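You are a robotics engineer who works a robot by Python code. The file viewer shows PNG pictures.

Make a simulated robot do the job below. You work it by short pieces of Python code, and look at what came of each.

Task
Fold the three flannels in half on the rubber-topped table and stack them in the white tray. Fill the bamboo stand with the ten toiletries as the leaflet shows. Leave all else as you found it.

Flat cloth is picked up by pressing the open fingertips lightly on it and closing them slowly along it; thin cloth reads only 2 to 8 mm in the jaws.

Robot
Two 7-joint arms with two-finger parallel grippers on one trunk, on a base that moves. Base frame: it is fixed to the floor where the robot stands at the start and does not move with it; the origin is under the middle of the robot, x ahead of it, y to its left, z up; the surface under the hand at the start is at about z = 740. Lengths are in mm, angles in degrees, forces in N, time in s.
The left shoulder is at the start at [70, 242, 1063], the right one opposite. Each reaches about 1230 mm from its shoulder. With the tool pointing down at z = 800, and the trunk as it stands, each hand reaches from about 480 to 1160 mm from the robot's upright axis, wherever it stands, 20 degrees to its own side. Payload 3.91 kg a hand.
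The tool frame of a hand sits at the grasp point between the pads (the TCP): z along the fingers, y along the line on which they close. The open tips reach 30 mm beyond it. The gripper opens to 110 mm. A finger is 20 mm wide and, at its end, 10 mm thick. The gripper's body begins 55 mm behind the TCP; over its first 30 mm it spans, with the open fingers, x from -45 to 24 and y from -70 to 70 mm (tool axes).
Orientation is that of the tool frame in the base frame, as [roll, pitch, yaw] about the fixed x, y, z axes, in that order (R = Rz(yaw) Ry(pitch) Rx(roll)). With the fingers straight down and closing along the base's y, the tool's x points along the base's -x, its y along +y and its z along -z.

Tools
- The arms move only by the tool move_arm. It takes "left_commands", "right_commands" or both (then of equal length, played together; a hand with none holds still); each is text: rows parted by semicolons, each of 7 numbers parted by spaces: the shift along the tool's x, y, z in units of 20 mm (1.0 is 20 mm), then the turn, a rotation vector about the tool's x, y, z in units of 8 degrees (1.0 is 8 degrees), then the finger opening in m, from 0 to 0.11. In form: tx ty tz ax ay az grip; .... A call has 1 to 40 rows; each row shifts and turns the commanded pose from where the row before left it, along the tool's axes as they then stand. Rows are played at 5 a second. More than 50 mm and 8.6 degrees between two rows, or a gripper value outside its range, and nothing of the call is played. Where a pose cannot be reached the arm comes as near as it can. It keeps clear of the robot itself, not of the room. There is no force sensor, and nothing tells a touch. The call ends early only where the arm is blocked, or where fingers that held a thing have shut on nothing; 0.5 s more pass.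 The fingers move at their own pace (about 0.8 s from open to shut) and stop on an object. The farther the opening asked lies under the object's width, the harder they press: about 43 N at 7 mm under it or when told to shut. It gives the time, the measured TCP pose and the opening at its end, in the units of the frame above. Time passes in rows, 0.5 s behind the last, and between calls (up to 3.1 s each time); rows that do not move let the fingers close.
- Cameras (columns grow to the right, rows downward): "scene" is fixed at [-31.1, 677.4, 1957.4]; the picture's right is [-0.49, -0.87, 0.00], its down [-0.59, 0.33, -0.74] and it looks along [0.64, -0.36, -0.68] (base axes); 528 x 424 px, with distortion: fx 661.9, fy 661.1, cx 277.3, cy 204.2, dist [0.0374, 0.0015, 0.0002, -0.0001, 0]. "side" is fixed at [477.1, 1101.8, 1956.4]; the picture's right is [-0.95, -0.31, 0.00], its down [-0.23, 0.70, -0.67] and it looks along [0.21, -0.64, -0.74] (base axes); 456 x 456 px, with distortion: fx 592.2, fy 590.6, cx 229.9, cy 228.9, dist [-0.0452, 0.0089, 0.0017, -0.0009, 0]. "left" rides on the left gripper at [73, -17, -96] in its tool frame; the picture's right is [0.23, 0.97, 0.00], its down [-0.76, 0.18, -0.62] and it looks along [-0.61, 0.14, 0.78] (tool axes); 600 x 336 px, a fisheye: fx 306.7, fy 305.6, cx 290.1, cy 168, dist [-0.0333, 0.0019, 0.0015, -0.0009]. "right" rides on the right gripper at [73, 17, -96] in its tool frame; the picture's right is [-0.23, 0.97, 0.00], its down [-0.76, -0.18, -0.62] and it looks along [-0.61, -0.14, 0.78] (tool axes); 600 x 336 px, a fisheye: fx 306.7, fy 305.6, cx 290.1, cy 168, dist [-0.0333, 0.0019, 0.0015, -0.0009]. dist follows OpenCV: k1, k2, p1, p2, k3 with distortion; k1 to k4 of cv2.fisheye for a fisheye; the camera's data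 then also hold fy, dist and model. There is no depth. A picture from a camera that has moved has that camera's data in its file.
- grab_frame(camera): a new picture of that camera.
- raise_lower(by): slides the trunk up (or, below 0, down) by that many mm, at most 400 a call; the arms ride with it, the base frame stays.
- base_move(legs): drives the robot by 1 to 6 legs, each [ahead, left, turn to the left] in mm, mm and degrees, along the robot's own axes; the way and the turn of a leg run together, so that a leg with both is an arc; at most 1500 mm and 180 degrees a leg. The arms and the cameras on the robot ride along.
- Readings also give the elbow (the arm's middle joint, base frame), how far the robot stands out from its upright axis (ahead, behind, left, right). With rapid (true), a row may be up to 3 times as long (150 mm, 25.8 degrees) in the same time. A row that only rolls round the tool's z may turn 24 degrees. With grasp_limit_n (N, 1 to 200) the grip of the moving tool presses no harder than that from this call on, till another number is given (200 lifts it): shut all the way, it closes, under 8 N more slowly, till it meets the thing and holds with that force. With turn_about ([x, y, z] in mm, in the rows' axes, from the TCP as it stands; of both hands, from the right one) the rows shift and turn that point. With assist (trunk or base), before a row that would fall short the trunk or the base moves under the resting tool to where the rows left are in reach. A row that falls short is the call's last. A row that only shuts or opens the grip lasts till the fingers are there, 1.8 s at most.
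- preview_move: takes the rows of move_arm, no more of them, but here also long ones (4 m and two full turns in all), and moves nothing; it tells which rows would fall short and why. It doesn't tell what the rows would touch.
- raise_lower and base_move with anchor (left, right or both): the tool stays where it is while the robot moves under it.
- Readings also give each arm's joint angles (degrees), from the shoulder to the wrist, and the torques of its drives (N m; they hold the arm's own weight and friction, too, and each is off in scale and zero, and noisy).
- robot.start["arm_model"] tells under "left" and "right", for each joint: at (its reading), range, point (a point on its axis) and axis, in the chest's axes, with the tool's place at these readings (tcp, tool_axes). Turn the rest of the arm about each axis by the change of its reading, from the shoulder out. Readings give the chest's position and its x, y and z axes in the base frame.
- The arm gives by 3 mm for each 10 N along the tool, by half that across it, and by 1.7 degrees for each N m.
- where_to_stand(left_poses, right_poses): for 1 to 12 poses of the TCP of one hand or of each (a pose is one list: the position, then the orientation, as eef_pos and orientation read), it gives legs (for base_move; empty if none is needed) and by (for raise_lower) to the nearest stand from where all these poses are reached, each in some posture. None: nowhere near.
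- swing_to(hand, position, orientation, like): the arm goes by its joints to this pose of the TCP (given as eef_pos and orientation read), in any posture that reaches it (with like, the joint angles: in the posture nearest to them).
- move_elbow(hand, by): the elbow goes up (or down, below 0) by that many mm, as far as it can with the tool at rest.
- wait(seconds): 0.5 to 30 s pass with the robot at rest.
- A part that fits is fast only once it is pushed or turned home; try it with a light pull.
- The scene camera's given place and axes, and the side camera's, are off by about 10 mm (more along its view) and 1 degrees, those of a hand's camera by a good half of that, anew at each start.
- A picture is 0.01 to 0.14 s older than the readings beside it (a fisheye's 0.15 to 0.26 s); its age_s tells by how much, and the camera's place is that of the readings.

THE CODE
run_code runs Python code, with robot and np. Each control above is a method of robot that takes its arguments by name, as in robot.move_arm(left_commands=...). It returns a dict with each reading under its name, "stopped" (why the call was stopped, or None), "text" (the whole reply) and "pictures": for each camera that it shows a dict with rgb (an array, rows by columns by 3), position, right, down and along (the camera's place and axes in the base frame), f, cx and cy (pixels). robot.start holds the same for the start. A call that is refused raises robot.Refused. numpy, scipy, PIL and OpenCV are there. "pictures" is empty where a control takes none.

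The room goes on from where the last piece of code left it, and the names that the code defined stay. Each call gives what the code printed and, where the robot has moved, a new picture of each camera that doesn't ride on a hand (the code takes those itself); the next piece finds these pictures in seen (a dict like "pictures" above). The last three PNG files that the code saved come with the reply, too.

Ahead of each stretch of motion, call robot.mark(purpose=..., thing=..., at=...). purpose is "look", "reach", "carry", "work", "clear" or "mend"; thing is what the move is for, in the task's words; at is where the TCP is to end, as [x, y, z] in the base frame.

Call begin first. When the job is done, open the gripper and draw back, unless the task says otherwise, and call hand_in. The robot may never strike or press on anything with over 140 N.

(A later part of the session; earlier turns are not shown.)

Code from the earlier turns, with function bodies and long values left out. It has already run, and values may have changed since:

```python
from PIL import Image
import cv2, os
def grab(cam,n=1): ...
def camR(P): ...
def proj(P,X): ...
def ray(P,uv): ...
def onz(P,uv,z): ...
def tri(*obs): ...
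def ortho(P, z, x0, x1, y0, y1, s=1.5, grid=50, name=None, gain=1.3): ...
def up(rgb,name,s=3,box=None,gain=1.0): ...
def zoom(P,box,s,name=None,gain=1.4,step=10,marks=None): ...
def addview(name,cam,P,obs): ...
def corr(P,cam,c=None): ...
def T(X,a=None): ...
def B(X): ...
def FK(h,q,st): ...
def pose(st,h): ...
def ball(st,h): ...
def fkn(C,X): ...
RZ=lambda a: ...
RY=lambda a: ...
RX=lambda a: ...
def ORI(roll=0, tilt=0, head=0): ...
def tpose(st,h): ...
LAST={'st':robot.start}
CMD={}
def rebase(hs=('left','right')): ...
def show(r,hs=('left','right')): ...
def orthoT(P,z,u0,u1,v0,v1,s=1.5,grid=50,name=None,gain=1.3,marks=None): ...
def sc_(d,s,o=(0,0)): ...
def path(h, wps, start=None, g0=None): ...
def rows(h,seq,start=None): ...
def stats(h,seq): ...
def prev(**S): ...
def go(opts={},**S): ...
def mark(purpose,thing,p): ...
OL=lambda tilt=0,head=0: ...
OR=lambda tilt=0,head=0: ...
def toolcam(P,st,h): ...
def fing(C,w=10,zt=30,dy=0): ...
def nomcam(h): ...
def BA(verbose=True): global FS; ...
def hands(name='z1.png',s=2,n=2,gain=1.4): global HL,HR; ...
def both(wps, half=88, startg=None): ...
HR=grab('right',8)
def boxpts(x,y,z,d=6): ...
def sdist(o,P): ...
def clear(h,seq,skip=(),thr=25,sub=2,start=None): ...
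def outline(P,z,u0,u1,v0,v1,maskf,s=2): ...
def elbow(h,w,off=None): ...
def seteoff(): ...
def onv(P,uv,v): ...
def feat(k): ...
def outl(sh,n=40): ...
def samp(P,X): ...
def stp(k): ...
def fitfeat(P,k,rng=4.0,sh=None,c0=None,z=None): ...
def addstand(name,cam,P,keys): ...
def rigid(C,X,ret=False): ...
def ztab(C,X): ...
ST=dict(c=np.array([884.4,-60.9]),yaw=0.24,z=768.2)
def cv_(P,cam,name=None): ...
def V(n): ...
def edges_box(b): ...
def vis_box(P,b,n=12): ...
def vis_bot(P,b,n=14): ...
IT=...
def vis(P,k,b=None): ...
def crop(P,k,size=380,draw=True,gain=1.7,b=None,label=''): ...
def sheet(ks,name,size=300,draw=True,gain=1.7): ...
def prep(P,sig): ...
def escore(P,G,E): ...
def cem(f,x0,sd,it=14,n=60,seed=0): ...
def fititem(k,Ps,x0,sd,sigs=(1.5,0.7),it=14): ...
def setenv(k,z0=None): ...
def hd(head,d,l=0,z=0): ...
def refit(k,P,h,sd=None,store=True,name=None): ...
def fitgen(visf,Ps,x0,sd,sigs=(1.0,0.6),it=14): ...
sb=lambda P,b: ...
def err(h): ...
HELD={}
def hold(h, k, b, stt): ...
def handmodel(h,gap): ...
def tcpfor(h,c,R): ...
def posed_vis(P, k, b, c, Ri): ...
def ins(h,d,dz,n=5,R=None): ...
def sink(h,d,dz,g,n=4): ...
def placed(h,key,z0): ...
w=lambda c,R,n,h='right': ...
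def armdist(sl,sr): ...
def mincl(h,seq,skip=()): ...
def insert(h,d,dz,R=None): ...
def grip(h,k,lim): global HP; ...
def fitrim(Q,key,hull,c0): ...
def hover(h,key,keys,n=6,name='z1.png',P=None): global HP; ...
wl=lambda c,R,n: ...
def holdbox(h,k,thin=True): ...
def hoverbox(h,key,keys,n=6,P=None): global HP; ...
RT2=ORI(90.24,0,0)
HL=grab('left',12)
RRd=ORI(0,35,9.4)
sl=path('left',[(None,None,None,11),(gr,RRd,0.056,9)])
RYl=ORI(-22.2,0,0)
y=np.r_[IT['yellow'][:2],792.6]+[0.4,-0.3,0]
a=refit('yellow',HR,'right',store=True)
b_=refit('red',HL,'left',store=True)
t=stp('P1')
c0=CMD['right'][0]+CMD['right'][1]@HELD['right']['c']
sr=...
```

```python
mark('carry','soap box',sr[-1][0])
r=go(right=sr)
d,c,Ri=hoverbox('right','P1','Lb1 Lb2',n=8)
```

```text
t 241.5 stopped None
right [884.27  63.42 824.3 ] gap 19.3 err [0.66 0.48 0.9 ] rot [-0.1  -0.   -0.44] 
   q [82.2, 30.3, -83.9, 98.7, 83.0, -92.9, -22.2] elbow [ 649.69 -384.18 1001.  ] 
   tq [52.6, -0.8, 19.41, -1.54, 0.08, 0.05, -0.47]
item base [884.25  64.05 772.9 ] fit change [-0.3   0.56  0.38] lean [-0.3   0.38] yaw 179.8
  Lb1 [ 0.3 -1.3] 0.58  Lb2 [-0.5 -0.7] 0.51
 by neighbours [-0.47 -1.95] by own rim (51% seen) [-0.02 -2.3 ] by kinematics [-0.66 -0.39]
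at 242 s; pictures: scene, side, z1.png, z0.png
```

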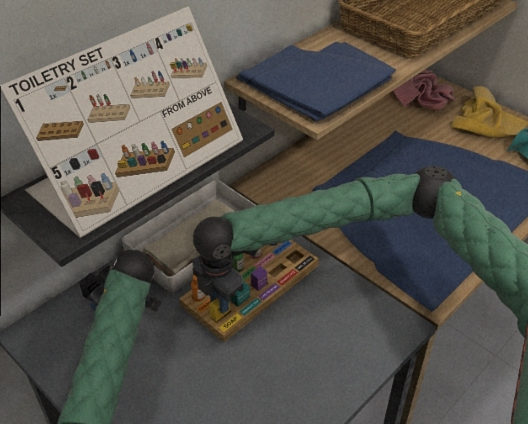

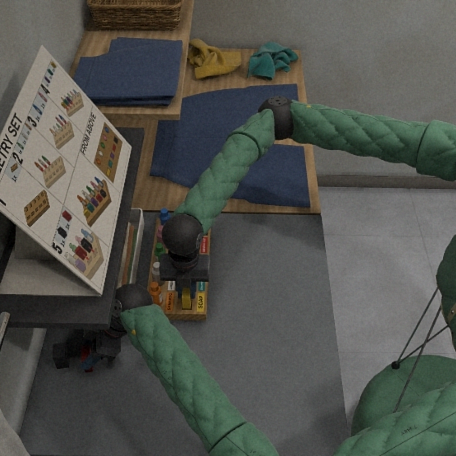

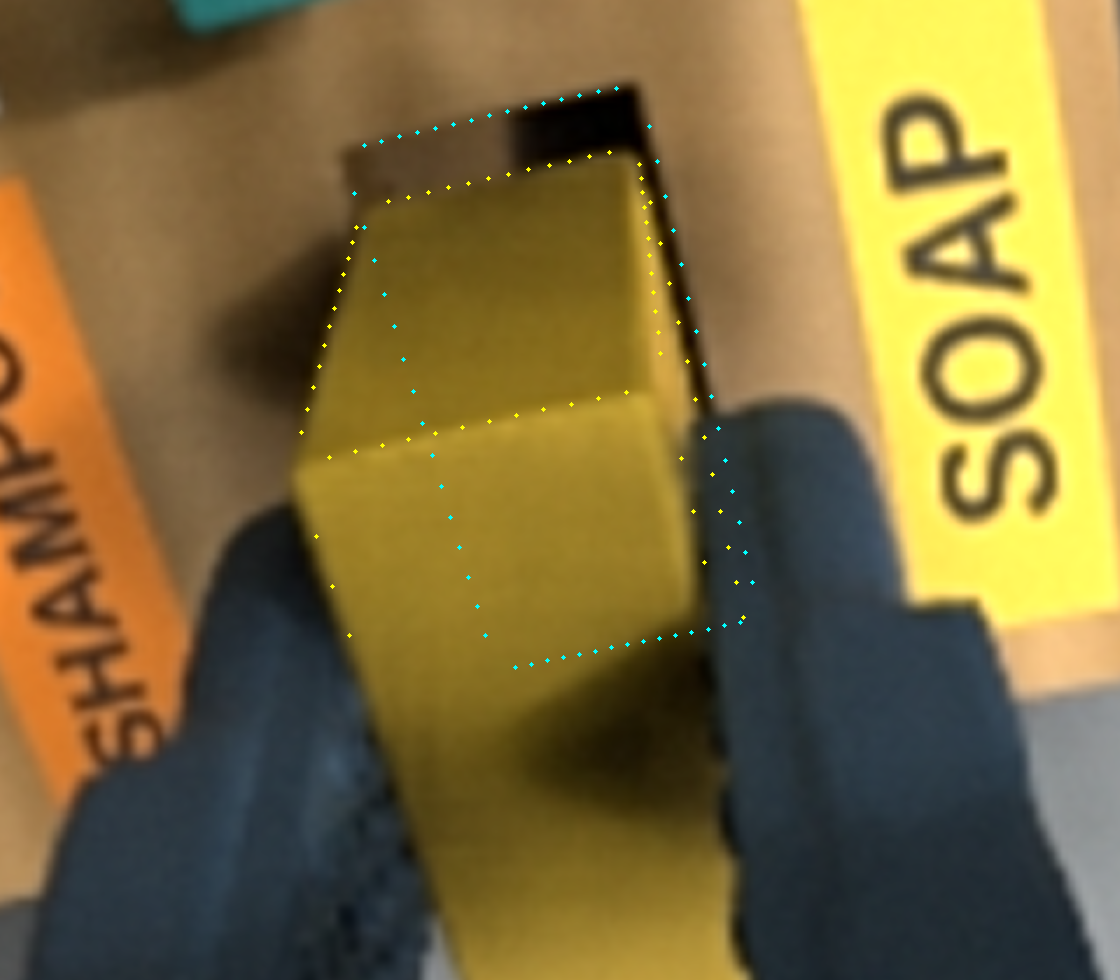

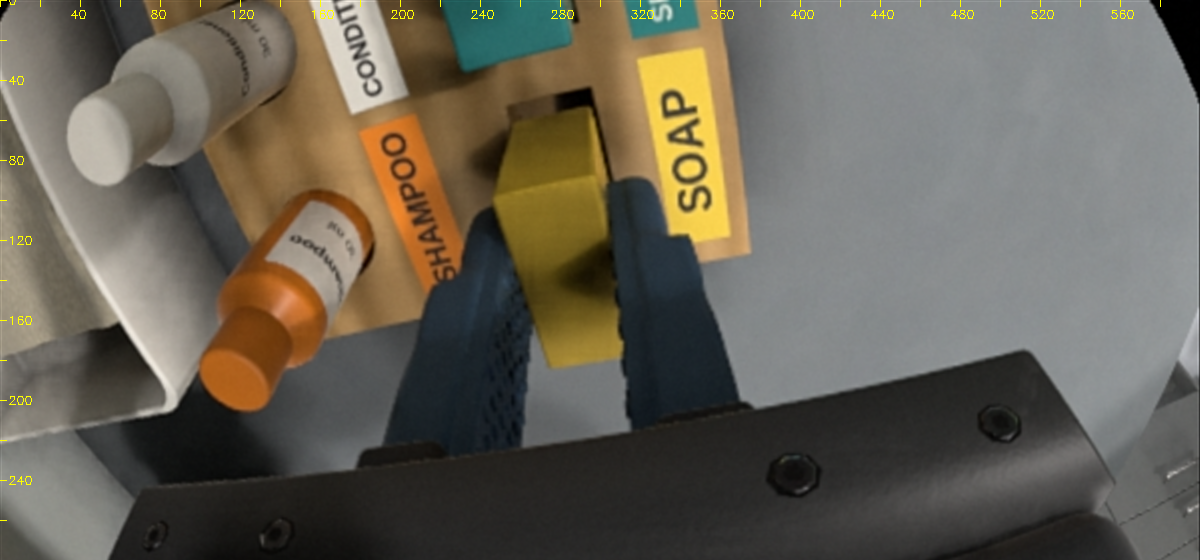

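```python
p=CMD['right'][0].copy()
r=go(right=path('right',[(p+[-0.05,-2.1,-1.2],None,None,3),(p+[-0.05,-2.1,-10],None,None,5)]))
P=grab('right',4);zoom(P,(200,20,360,200),5,'z1.png',step=0,gain=1.9)
```

```text
t 243.7 stopped None
right [884.16  61.68 814.8 ] gap 19.3 err [0.6  0.84 1.4 ] rot [-0.1  -0.   -0.44] 
   q [81.6, 30.4, -84.1, 98.7, 82.4, -92.5, -22.3] elbow [ 648.44 -384.85  996.  ] 
   tq [51.66, 0.22, 19.59, -1.67, 0.15, -0.06, -0.53]
at 244 s; pictures: scene, side, z1.png
```

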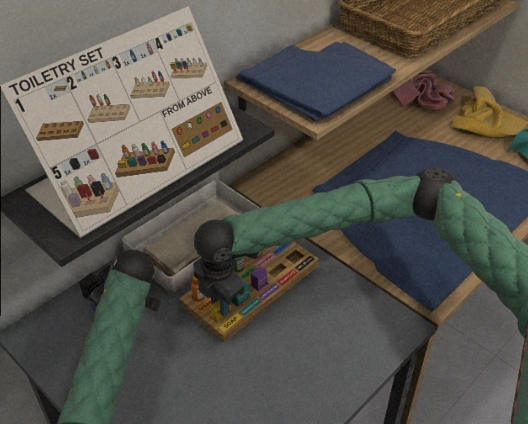

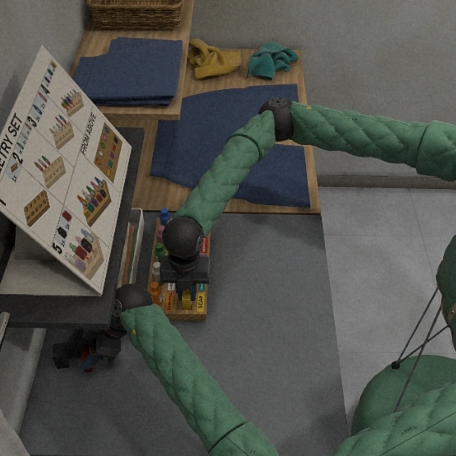

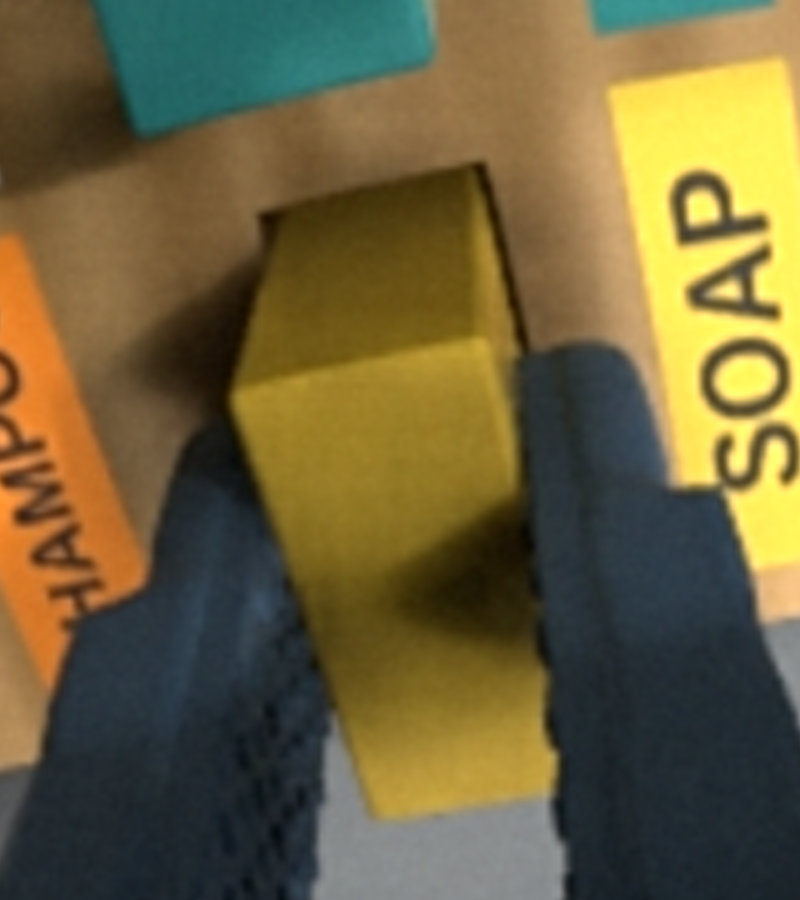

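```python
r=sink('right',(0,-0.1),10.6,None)
mark('clear','soap box',CMD['right'][0])
r=go(right=path('right',[(None,None,0.034,1),(None,None,0.034,1)]))
placed('right','P1',752)
P=grab('right',4);zoom(P,(200,20,360,200),4,'z1.png',step=0,gain=1.9)
```

```text
t 244.9 stopped None
right [883.8   61.16 803.5 ] gap 19.3 err [0.24 0.42 0.7 ] rot [-0.1  -0.   -0.44] 
   q [80.9, 30.5, -84.4, 98.6, 81.8, -91.9, -22.4] elbow [ 647.2  -385.51  990.  ] 
   tq [51.81, 0.13, 19.64, -1.15, 0.08, 0.03, -0.46]
t 246.2 stopped None
right [884.27  61.34 803.5 ] gap 34.4 err [0.71 0.59 0.7 ] rot [-0.1   0.1  -0.44] 
   q [80.9, 30.4, -84.4, 98.5, 81.8, -91.9, -22.5] elbow [ 647.2  -385.51  990.  ] 
   tq [51.3, 0.61, 19.2, -1.44, 0.11, -0.04, -0.56]
at 246 s; pictures: scene, side, z1.png
```

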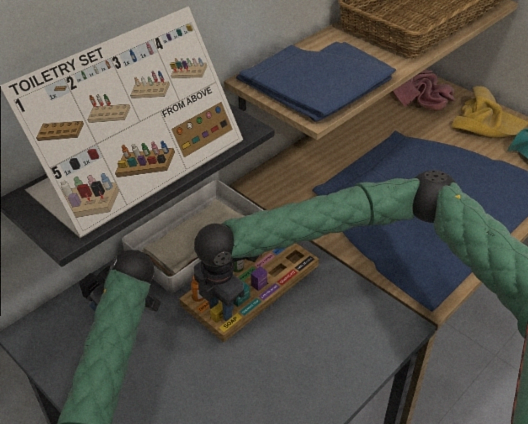

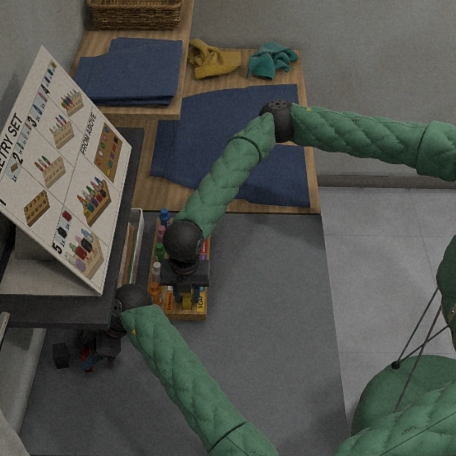

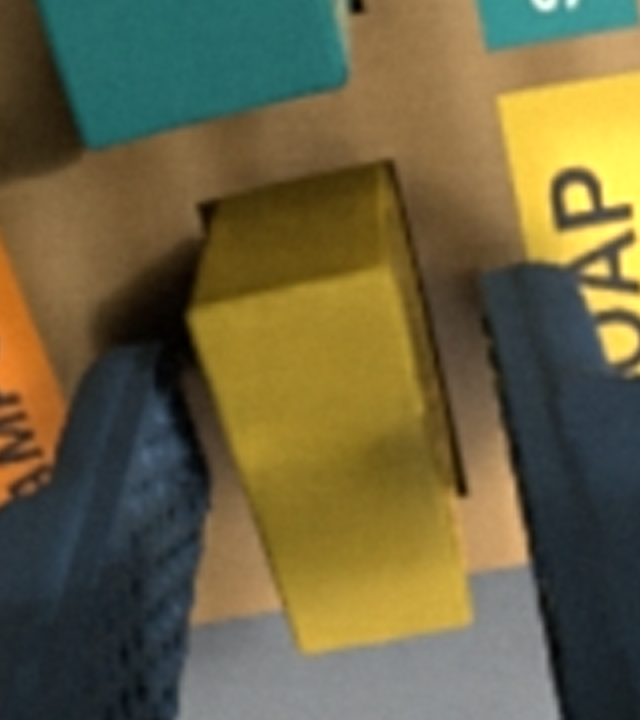

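```python
print(T(onz(seen['side'],(300,47),742)),T(onz(seen['side'],(400,182),0)))
p=CMD['right'][0];RPK=ORI(0,25,90)
sr=path('right',[(p+[0,0,20],None,0.034,2),(p+[-4,-4,52],None,0.034,2),((850,-90,872),ORI(0,10,90),0.06,6),((800,-345,850),RPK,0.08,11),(None,None,None,8)])
RR2=ORI(0,35,0.24);t=stp('P4');c0=CMD['left'][0]+CMD['left'][1]@HELD['left']['c']
sl=path('left',[(None,None,0.0,2),wl(c0+[-3,0,14],RRd,2),wl((965,205,778),ORI(0,35,7),5),wl((850,120,798),ORI(0,35,3),5),wl((830,-40,802),RR2,6),wl((848,-119,797),RR2,3),wl(np.r_[t+[-3,0],784],RR2,3),wl(np.r_[t,772],RR2,3)])
print(len(sl),len(sr));mincl('left',sl);mincl('right',sr);armdist(sl,sr)
print(elbow('right',sr[-1][0]-190*RPK[:,2]),elbow('left',sl[-1][0]-190*RR2[:,2]))
r=prev(left=sl,right=sr)
```

```text
[  548.44 -1140.41   742.  ] [   -0.69 -1178.22    -0.  ]
29 29
left wrist dist 605..828 item-table -2@0; item-stand 4@28; finger-purple 10@28; item-yellow 17@14; finger-table 23@0; item-purple 23@23; item-teal 28@16; finger-stand 28@28; finger-black 31@0; finger-yellow 34@13; item-black 36@0; finger-teal 37@16
right wrist dist 665..743 finger-yellow 7@0; finger-stand 9@0; finger-teal 27@5; finger-purple 28@8; body-orangecap 29@0; finger-orange 29@0; ball-wshelf 34@13; finger-table 34@0; finger-orangecap 34@0; body-whitecap 40@0
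arm gap min 67 @2
(array([ 355.41, -649.66, 1019.69]), np.float64(690.3017638950694)) (array([697.55, 367.1 , 925.7 ]), np.float64(757.5058508982502))
left: 29 rows, max 34.6 mm 0.8 deg
right: 29 rows, max 31.6 mm 1.7 deg
every row is in reach
at 246 s; pictures: scene, side
```

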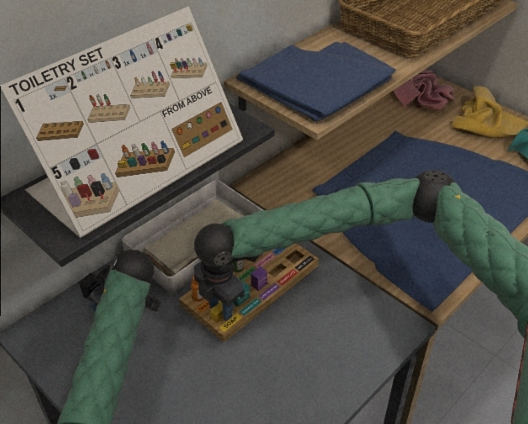

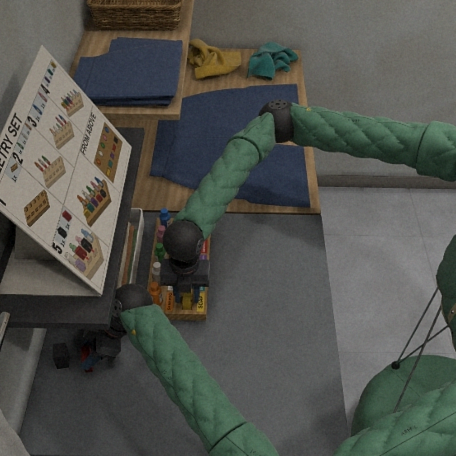

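```python
sr=path('right',[(p+[0,0,20],None,0.034,2),(p+[-4,-4,52],None,0.034,2),((828,-90,872),ORI(0,10,90),0.06,6),((795,-345,850),RPK,0.08,11),(None,None,None,8)])
sl=path('left',[(None,None,0.0,2),wl(c0+[-3,0,14],RRd,2),wl((965,205,778),ORI(0,35,7),5),wl((845,122,799),ORI(0,35,3),5),wl((830,-40,802),RR2,6),wl((848,-120,797),RR2,3),wl(np.r_[t+[-3,0],784],RR2,3),wl(np.r_[t,772],RR2,3)])
mincl('left',sl);mincl('right',sr);armdist(sl,sr)
mark('carry','sewing kit box',sl[-1][0])
r=go(left=sl,right=sr)
d,c,Ri=hoverbox('left','P4','Lp4 P5' if 0 else 'P5',n=8)
HR=grab('right',10);zoom(HR,(0,0,600,280),2,'z2.png',step=20,gain=1.6)
```

```text
left wrist dist 599..828 item-table -2@0; item-stand 4@28; finger-purple 10@28; item-yellow 22@14; finger-table 23@0; item-purple 24@23; finger-stand 28@28; item-teal 30@16; finger-black 31@0; item-black 36@0; finger-yellow 39@13; finger-teal 39@16
right wrist dist 647..743 finger-yellow 7@0; finger-stand 9@0; finger-teal 27@5; finger-purple 28@8; body-orangecap 29@0; finger-orange 29@0; finger-table 34@0; finger-orangecap 34@0; body-whitecap 40@0
arm gap min 67 @2
t 252.9 stopped None
left [ 872.97 -121.4   826.4 ] gap 41.2 err [-1.02  1.15 -0.7 ] rot [ 0.33  0.1  -0.21] 
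   q [72.0, 6.9, -78.1, 96.5, 37.3, -97.0, 80.4] elbow [687.32 370.14 904.  ] 
   tq [48.12, -4.46, 19.29, 3.7, -0.6, 0.01, 0.06]
right [ 793.41 -344.11  850.3 ] gap 78.5 err [-1.59  0.89  0.3 ] rot [-0.2  0.  -0.1] 
   q [71.1, 74.3, -71.2, 107.5, 106.1, -78.7, -59.5] elbow [ 341.85 -652.66 1017.  ] 
   tq [31.51, 10.69, 19.53, -2.0, 0.51, 0.15, -0.45]
item base [ 882.24 -120.93  771.28] fit change [-1.31  0.54  1.8 ] lean [1.9  0.08] yaw 0.04
  P5 [-0.9  0.6] 1.04
 by neighbours [ 1.52 -1.37] by own rim (52% seen) [ 2.07 -1.47] by kinematics [ 1.11 -1.43]
at 253 s; pictures: scene, side, z1.png, z0.png, z2.png
```

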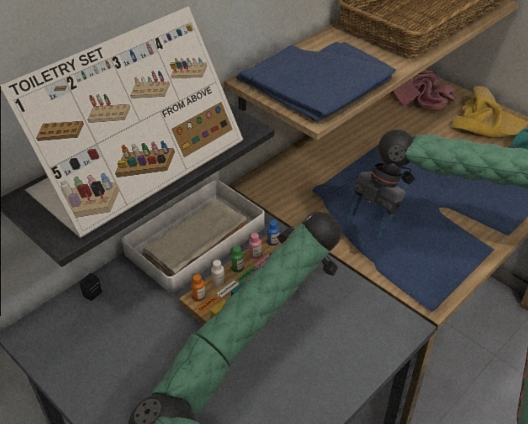

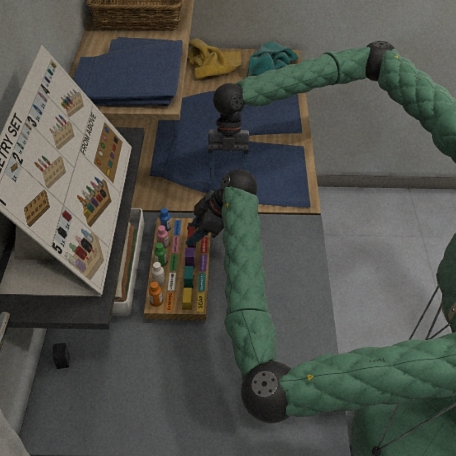

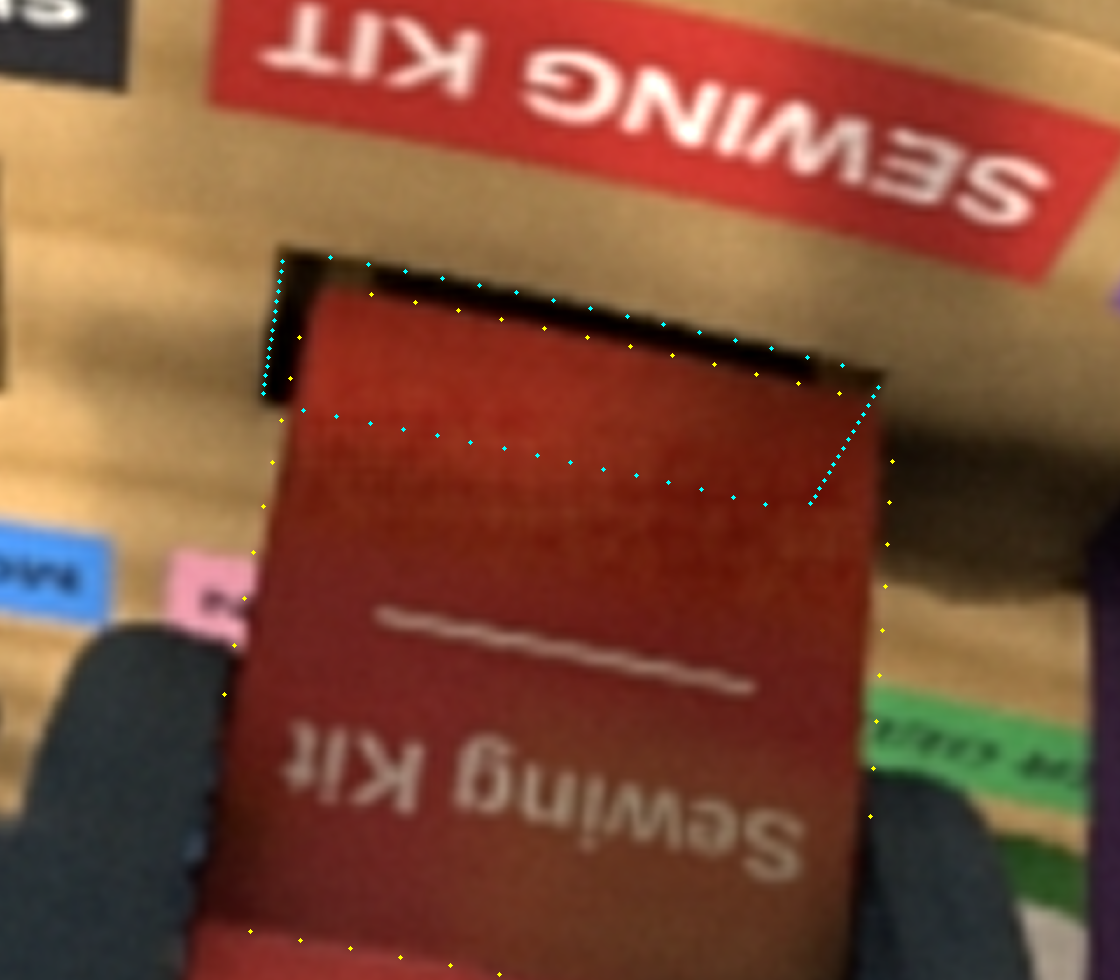

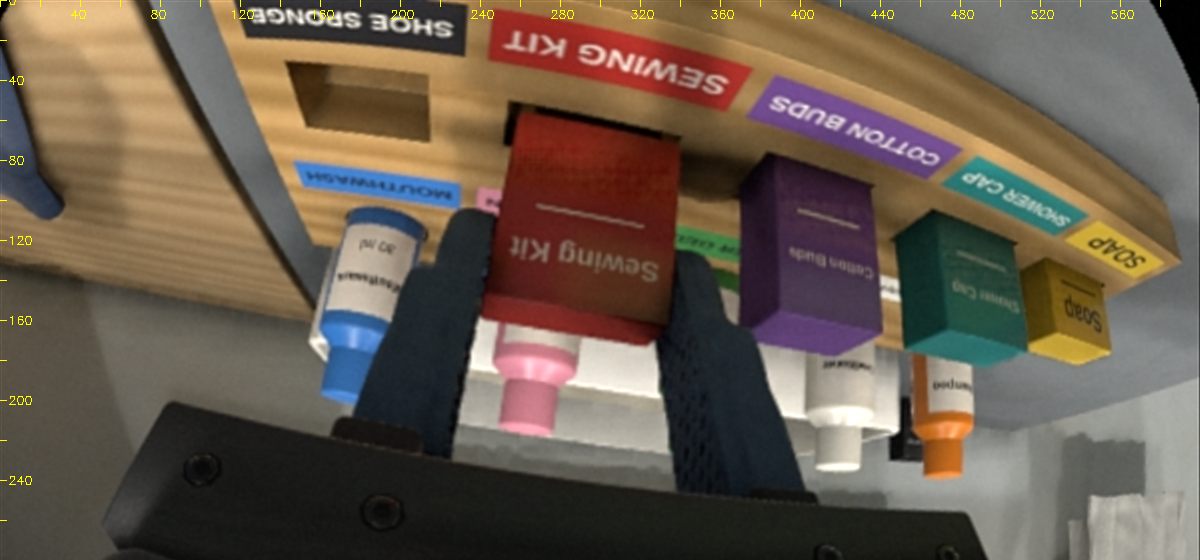

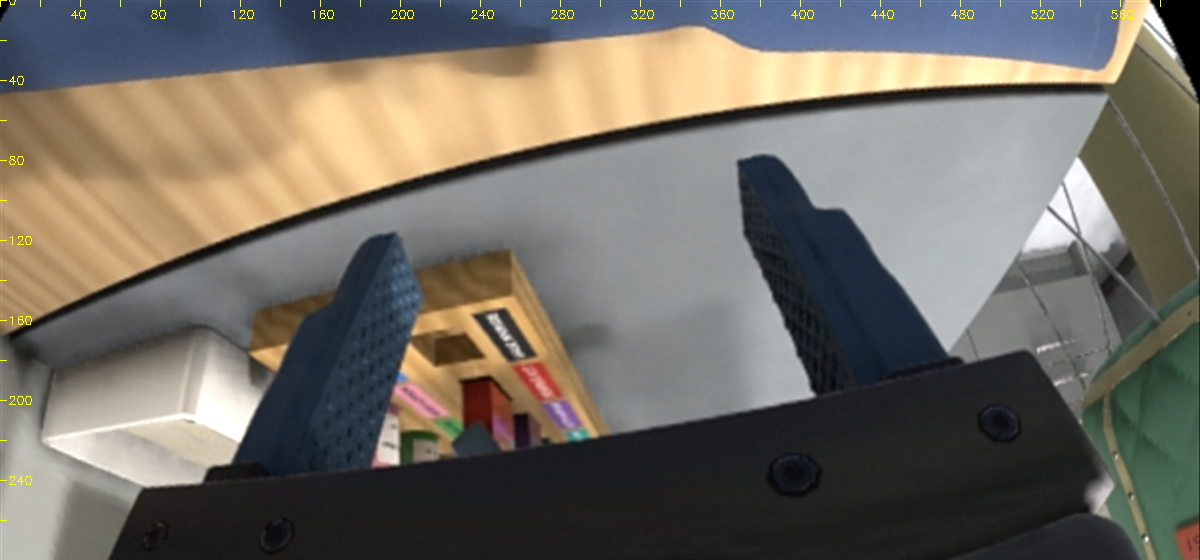

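```python
HR=grab('right',24);Q=corr(HR,'right')
x0,y0,x1,y1=205,160,275,225;s=15
im=zoom(HR,(x0,y0,x1,y1),s,step=0,gain=2.2).copy();Image.fromarray(im).save('z0.png')
cc,sc=fitfeat(Q,'P5',rng=5);print(cc-stp('P5'),sc);dd=cc-stp('P5')
def dots(im,P3,col,r=2):
    for q in proj(Q,B(P3)): cv2.circle(im,tuple(np.round((q-[x0,y0]+0.5)*s).astype(int).tolist()),r,col,-1)
for k in('P4','P5'):
    O,_=outl(feat(k)[1],14);dots(im,np.c_[O+stp(k)+dd,np.full(len(O),ST['z'])],(0,255,255))
H=HELD['left'];p,R=tpose(LAST['st'],'left');c0=p+R@H['c'];R0=R@H['R'];print(c0)
for e in posed_vis(Q,'red',H['b'],c0+np.r_[dd,0],R0): dots(im,e,(255,255,0))
Image.fromarray(im).save('z1.png')
```

```text
[0.  0.1] 0.67863935
[ 883.54 -121.47  771.28]
at 253 s; pictures: z0.png, z1.png
```

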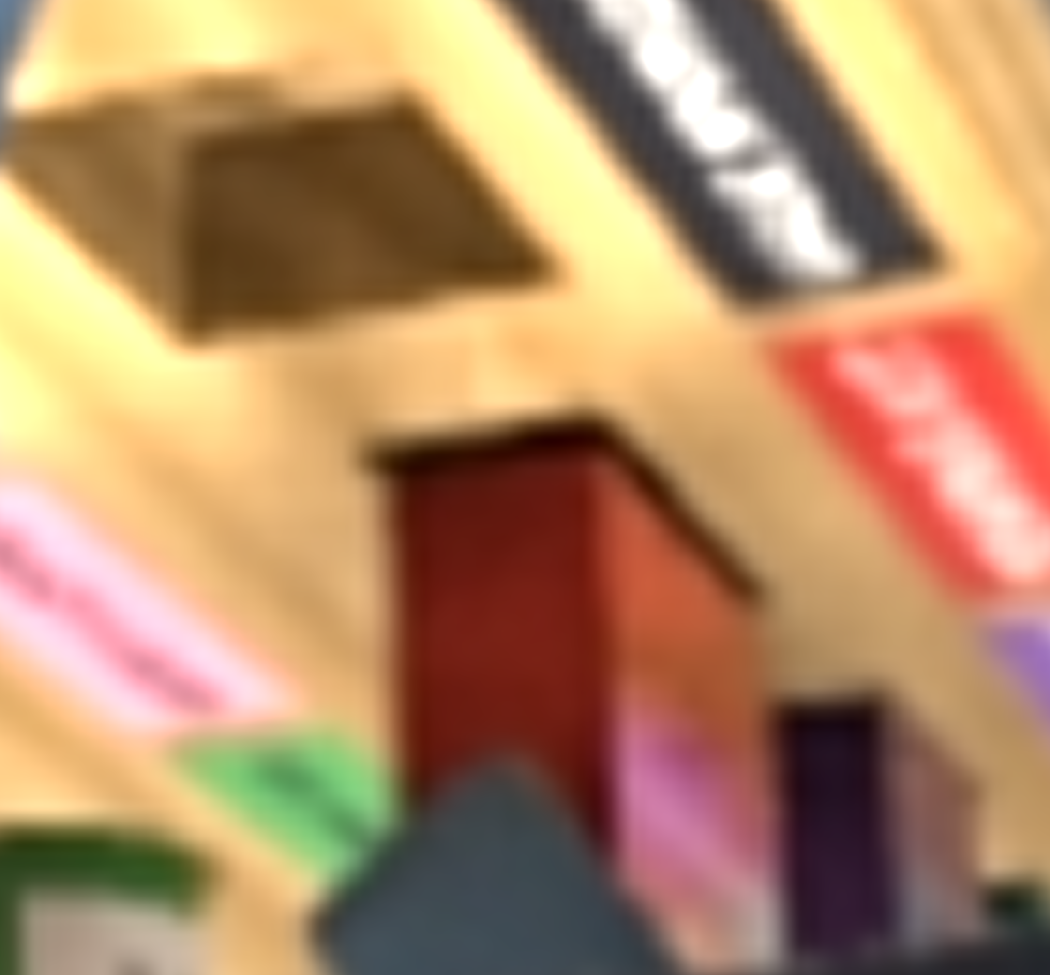

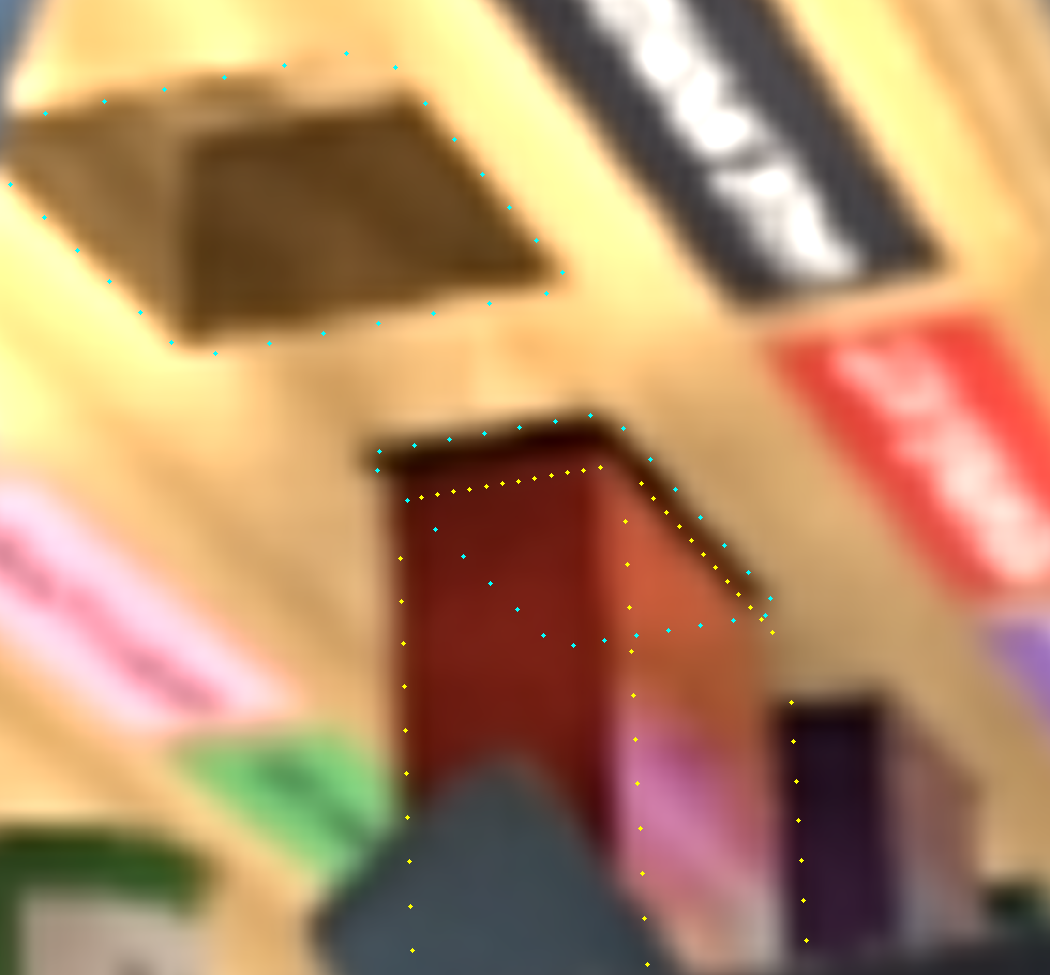

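```python
p=CMD['left'][0].copy()
r=go(left=path('left',[(p+[0.85,-1.6,-0.4],None,None,3),(p+[0.85,-1.6,-7],None,None,5)]))
HL=grab('left',6);HR=grab('right',10)
a=zoom(HL,(220,20,370,190),5,step=0,gain=1.9);b_=zoom(HR,(205,160,275,245),10,step=0,gain=2.2)
Image.fromarray(np.hstack([a,b_])).save('z1.png')
```

```text
t 254.7 stopped None
left [ 873.94 -123.05  819.6 ] gap 41.2 err [-0.9  1.1 -0.5] rot [ 0.33  0.1  -0.21] 
   q [72.0, 6.8, -78.7, 96.1, 37.3, -96.4, 80.8] elbow [687.32 370.14 903.  ] 
   tq [47.89, -3.77, 19.55, 3.94, -0.7, 0.08, 0.04]
at 255 s; pictures: scene, side, z1.png
```

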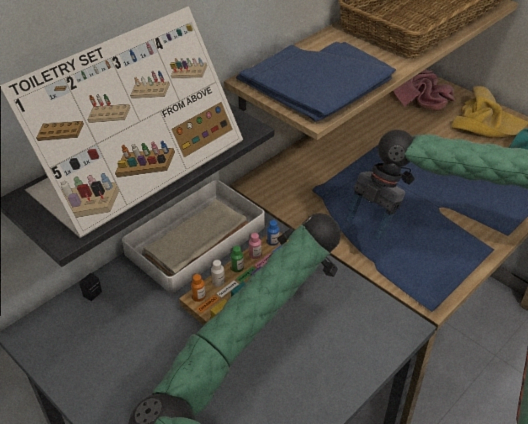

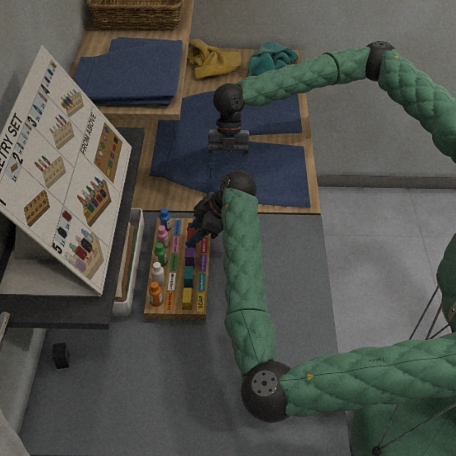

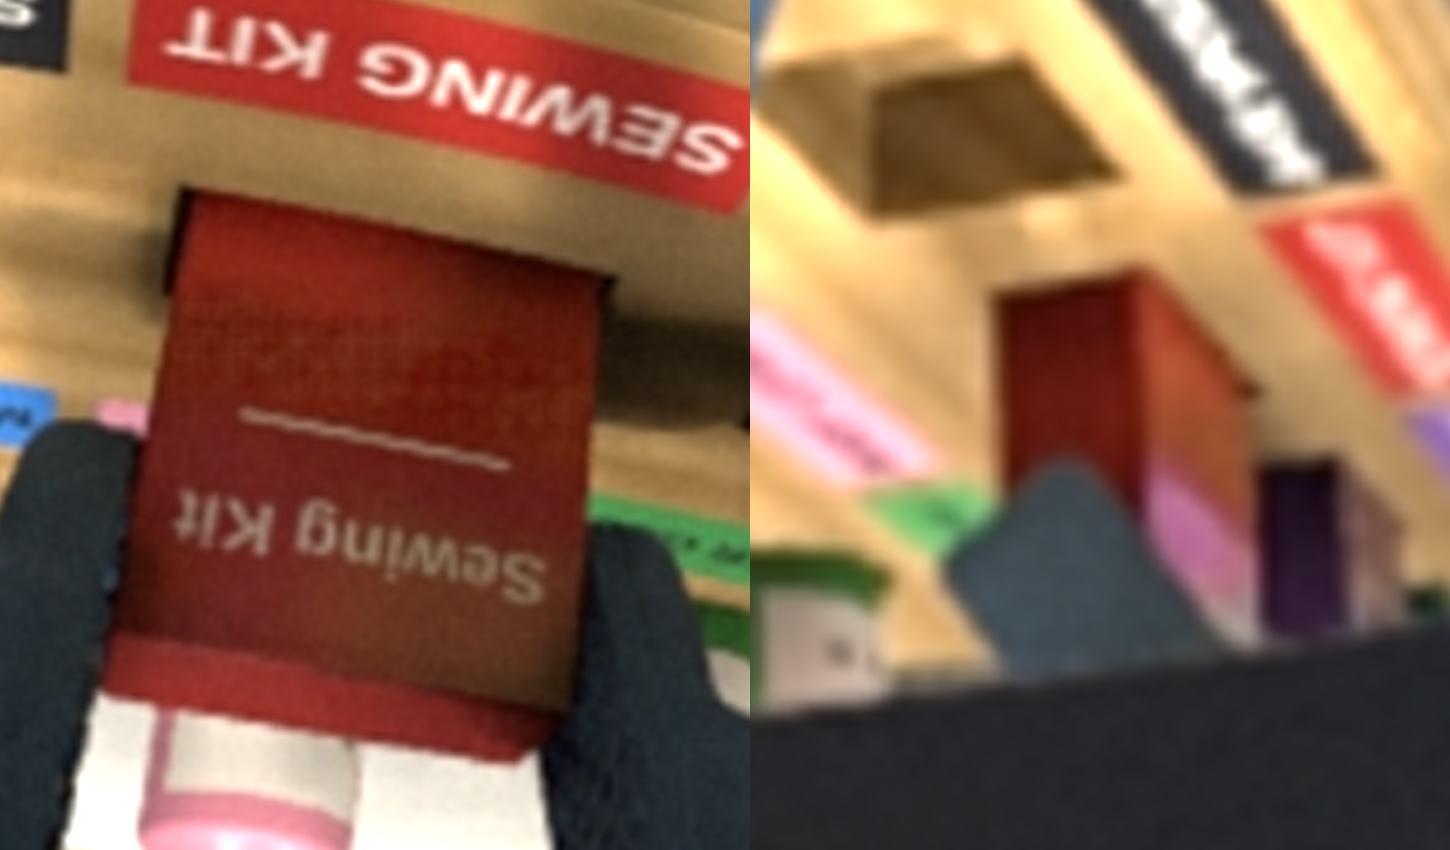

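```python
r=sink('left',(0,0),11.4,None)
HL=grab('left',4);a=zoom(HL,(220,20,370,190),4,step=0,gain=1.9)
mark('clear','sewing kit box',CMD['left'][0])
r=go(left=path('left',[(None,None,0.051,1),(None,None,0.051,1)]))
placed('left','P4',752)
HL=grab('left',4);b_=zoom(HL,(220,20,370,190),4,step=0,gain=1.9)
Image.fromarray(np.hstack([a,b_])).save('z1.png')
p=CMD['left'][0].copy()
RBk=ORI(0,35,9.0);gb=np.r_[IT['black'][:2],796]+hd(9.0,-11);pre=gb-42*RBk[:,2]
sl=path('left',[(p+[-10,0,16],None,0.051,2),(p+[-32,2,42],None,0.051,2),((826,-30,858),ORI(0,35,2),0.052,4),((862,140,852),ORI(0,35,5),0.052,6),((1000,196,838),ORI(0,35,8),0.052,5),(pre,RBk,0.052,6)])
mincl('left',sl);print(stats('left',sl))
```

```text
t 256.0 stopped None
left [ 874.09 -122.88  808.4 ] gap 41.2 err [-0.75  1.27 -0.3 ] rot [ 0.41  0.   -0.15] 
   q [71.4, 6.9, -79.1, 95.9, 36.6, -95.8, 80.8] elbow [685.4  370.72 897.1 ] 
   tq [46.92, -3.8, 19.33, 3.83, -0.75, 0.14, -0.01]
t 256.9 stopped None
left [ 873.33 -122.97  807.9 ] gap 51.1 err [-1.51  1.18 -0.8 ] rot [ 0.41  0.1  -0.15] 
   q [71.3, 6.9, -79.1, 95.9, 36.6, -95.9, 80.9] elbow [685.11 369.76 897.  ] 
   tq [48.22, -4.89, 19.62, 3.67, -0.51, 0.04, 0.02]
left wrist dist 618..862 finger-red 3@0; finger-purple 7@0; finger-stand 14@0; finger-black 17@24; forearm-shelf 24@24; ball-shelf 24@23; finger-yellow 29@13; finger-teal 31@10; finger-table 39@0
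left: 25 rows, max 34.8 mm 0.6 deg
at 257 s; pictures: scene, side, z1.png
```

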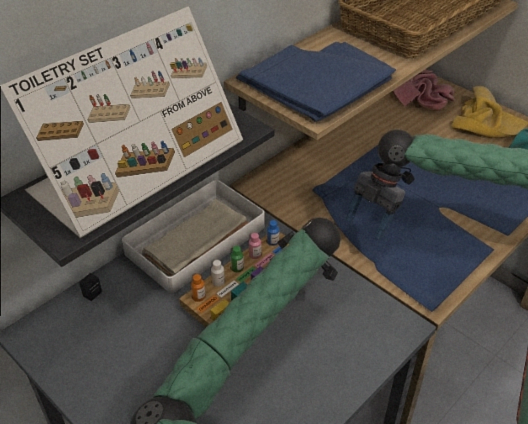

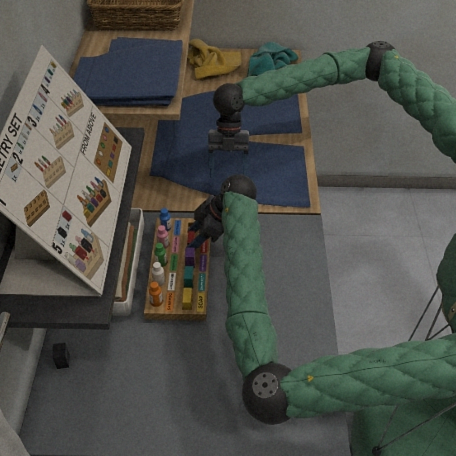

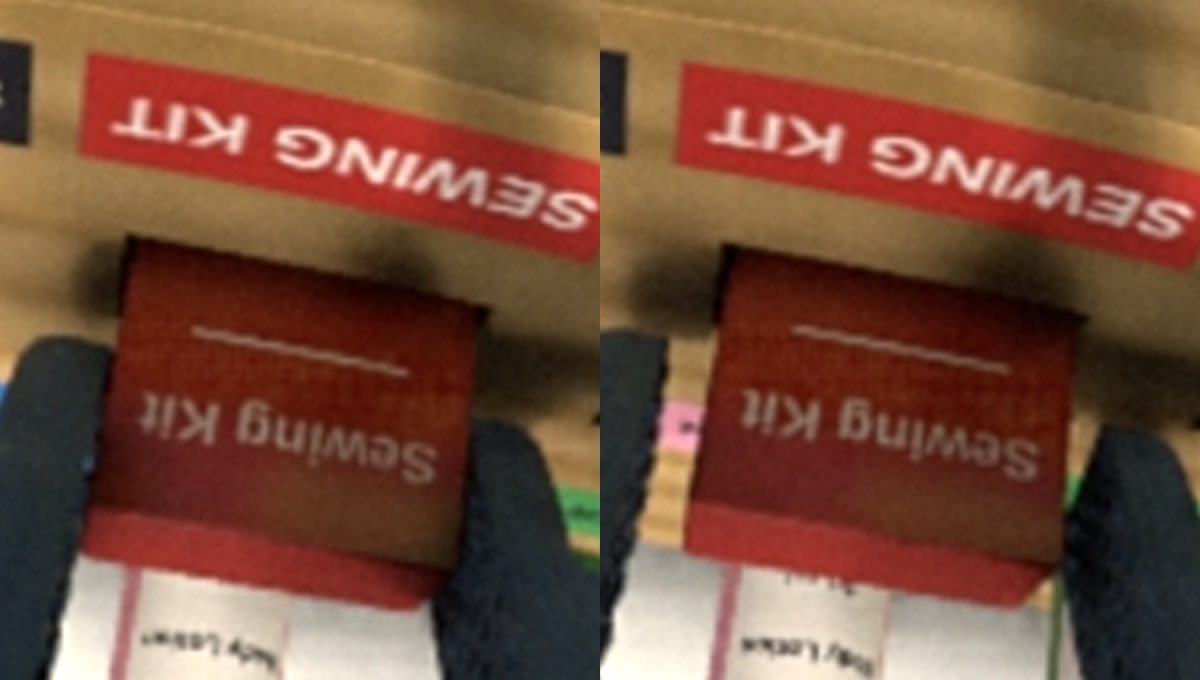

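```python
pre=gb+hd(9.0,-36,0,22)
sl=path('left',[(p+[-10,0,15],None,0.051,2),(p+[-36,0,38],None,0.051,2),((822,-60,854),ORI(0,35,1),0.052,3),((856,135,850),ORI(0,35,5),0.052,6),((1000,196,830),ORI(0,35,8),0.052,5),(pre,RBk,0.052,6)])
mincl('left',sl);print(stats('left',sl))
mark('reach','shoe sponge box',pre)
r=go(left=sl)
HL=grab('left',12);a=refit('black',HL,'left',store=False)
Q=corr(HL,'left')
for sd in ([2,2,4,0,0,0],[2,2,4,0,0,1.5],[2,2,4,1,1,1.5]):
    x,s=fititem('black',[Q],IT['black'][:6],sd,sigs=(1.2,0.7),it=14);print(np.round(x,1),round(s,3))
Image.fromarray(a).save('z0.png');zoom(HL,(0,0,600,280),2,'z1.png',step=20,gain=2.0)
```

```text
left wrist dist 616..852 finger-red 3@0; finger-purple 7@0; finger-stand 13@0; finger-black 14@23; finger-yellow 27@12; finger-teal 29@10; ball-shelf 36@22; forearm-shelf 36@23; finger-table 39@0
left: 24 rows, max 38.5 mm 0.7 deg
t 262.2 stopped None
left [1114.28  214.6   819.  ] gap 51.1 err [-0.4   1.25  1.  ] rot [ 0.16  0.03 -0.19] 
   q [73.3, 27.2, -71.9, 80.4, 43.2, -78.7, 59.9] elbow [650.01 557.94 931.  ] 
   tq [52.97, 1.98, 19.21, 2.82, -0.64, 0.3, 0.03]
black was [1161.1  220.7    9. ] now [1162.2   221.09    9.96] 0.531
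[1162.2  221.1   10.    28.    36.    48.9] 0.531
[1161.7  221.    10.2   28.    36.    49.4] 0.544
[1160.7  220.7   10.2   27.5   34.8   49.9] 0.588
at 262 s; pictures: scene, side, z0.png, z1.png
```

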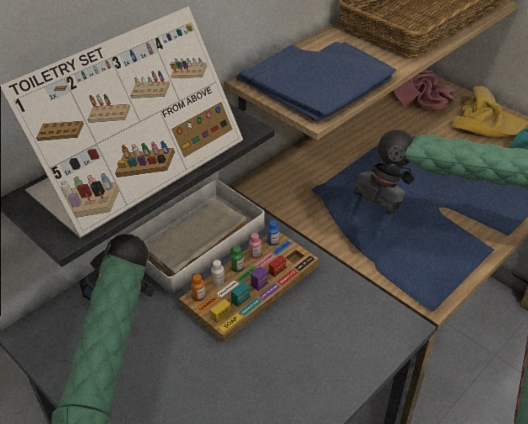

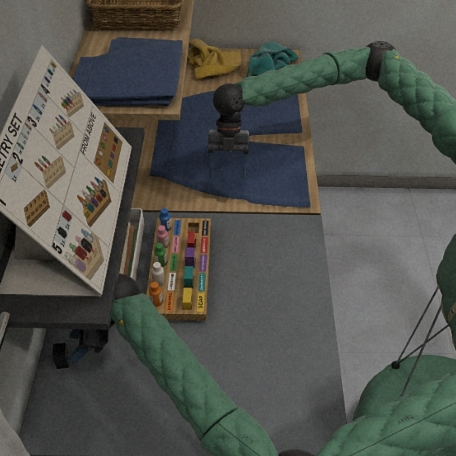

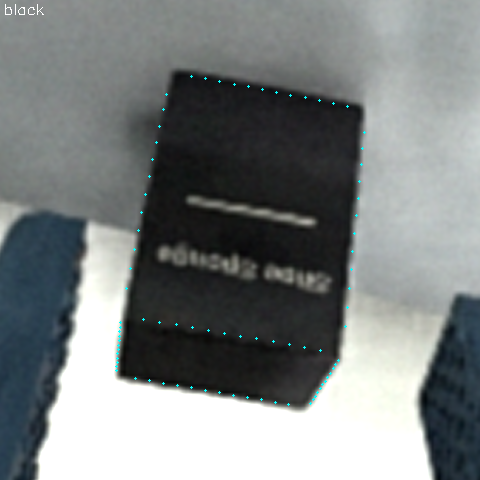

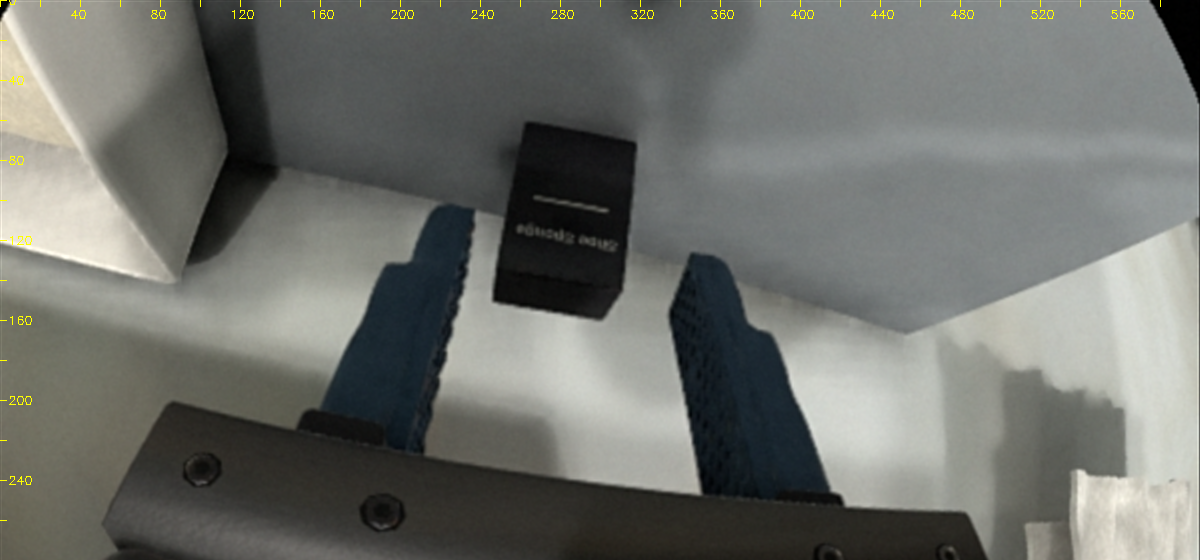

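```python
IT['black']=[1161.0,220.8,10.0,28,36,49.8];setenv('black')
RBk=ORI(0,35,10.1);gb=np.r_[IT['black'][:2],795.5]+hd(10.1,-11)+[0.3,-0.8,0]
sl=path('left',[(gb,RBk,0.052,8)]);mincl('left',sl)
mark('reach','shoe sponge box',gb)
r=go(left=sl)
r=go({'grasp_limit_n':6},left=path('left',[(None,None,0.0,1),(None,None,0.0,1)]))
HL=grab('left',12);a=refit('black',HL,'left',store=False)
Q=corr(HL,'left')
for sd in ([2,2,4,0,0,0],[2,2,4,0,0,1.5],[2,2,4,1,1,1.5]):
    x,s=fititem('black',[Q],IT['black'][:6],sd,sigs=(1.2,0.7),it=14);print(np.round(x,1),round(s,3))
Image.fromarray(a).save('z0.png');zoom(HL,(0,0,600,280),2,'z1.png',step=20,gain=2.0)
```

```text
left wrist dist 854..890 finger-black 7@7; finger-table 22@7; forearm-shelf 37@0; ball-shelf 39@0
t 264.2 stopped None
left [1150.67  218.86  797.3 ] gap 51.1 err [0.2  0.79 1.8 ] rot [ 0.31  0.15 -0.27] 
   q [73.2, 24.3, -72.2, 72.8, 42.7, -75.4, 57.8] elbow [659.92 531.97 928.  ] 
   tq [53.5, 2.25, 18.04, 3.03, -0.65, 0.24, 0.0]
t 266.4 stopped None
left [1150.93  218.68  797.  ] gap 35.4 err [0.46 0.61 1.5 ] rot [ 0.37  0.27 -0.31] 
   q [73.2, 24.2, -72.2, 72.7, 42.7, -75.6, 57.6] elbow [659.92 531.97 927.  ] 
   tq [55.32, 2.47, 18.5, 3.98, -0.64, 0.25, 0.13]
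black was [1161.   220.8   10. ] now [1162.01  220.97    9.4 ] 0.468
[1162.   221.     9.4   28.    36.    49.8] 0.468
[1161.8  220.9    9.4   28.    36.    50. ] 0.47
[1161.   220.7    9.7   27.3   34.7   50.3] 0.522
at 266 s; pictures: scene, side, z0.png, z1.png
```

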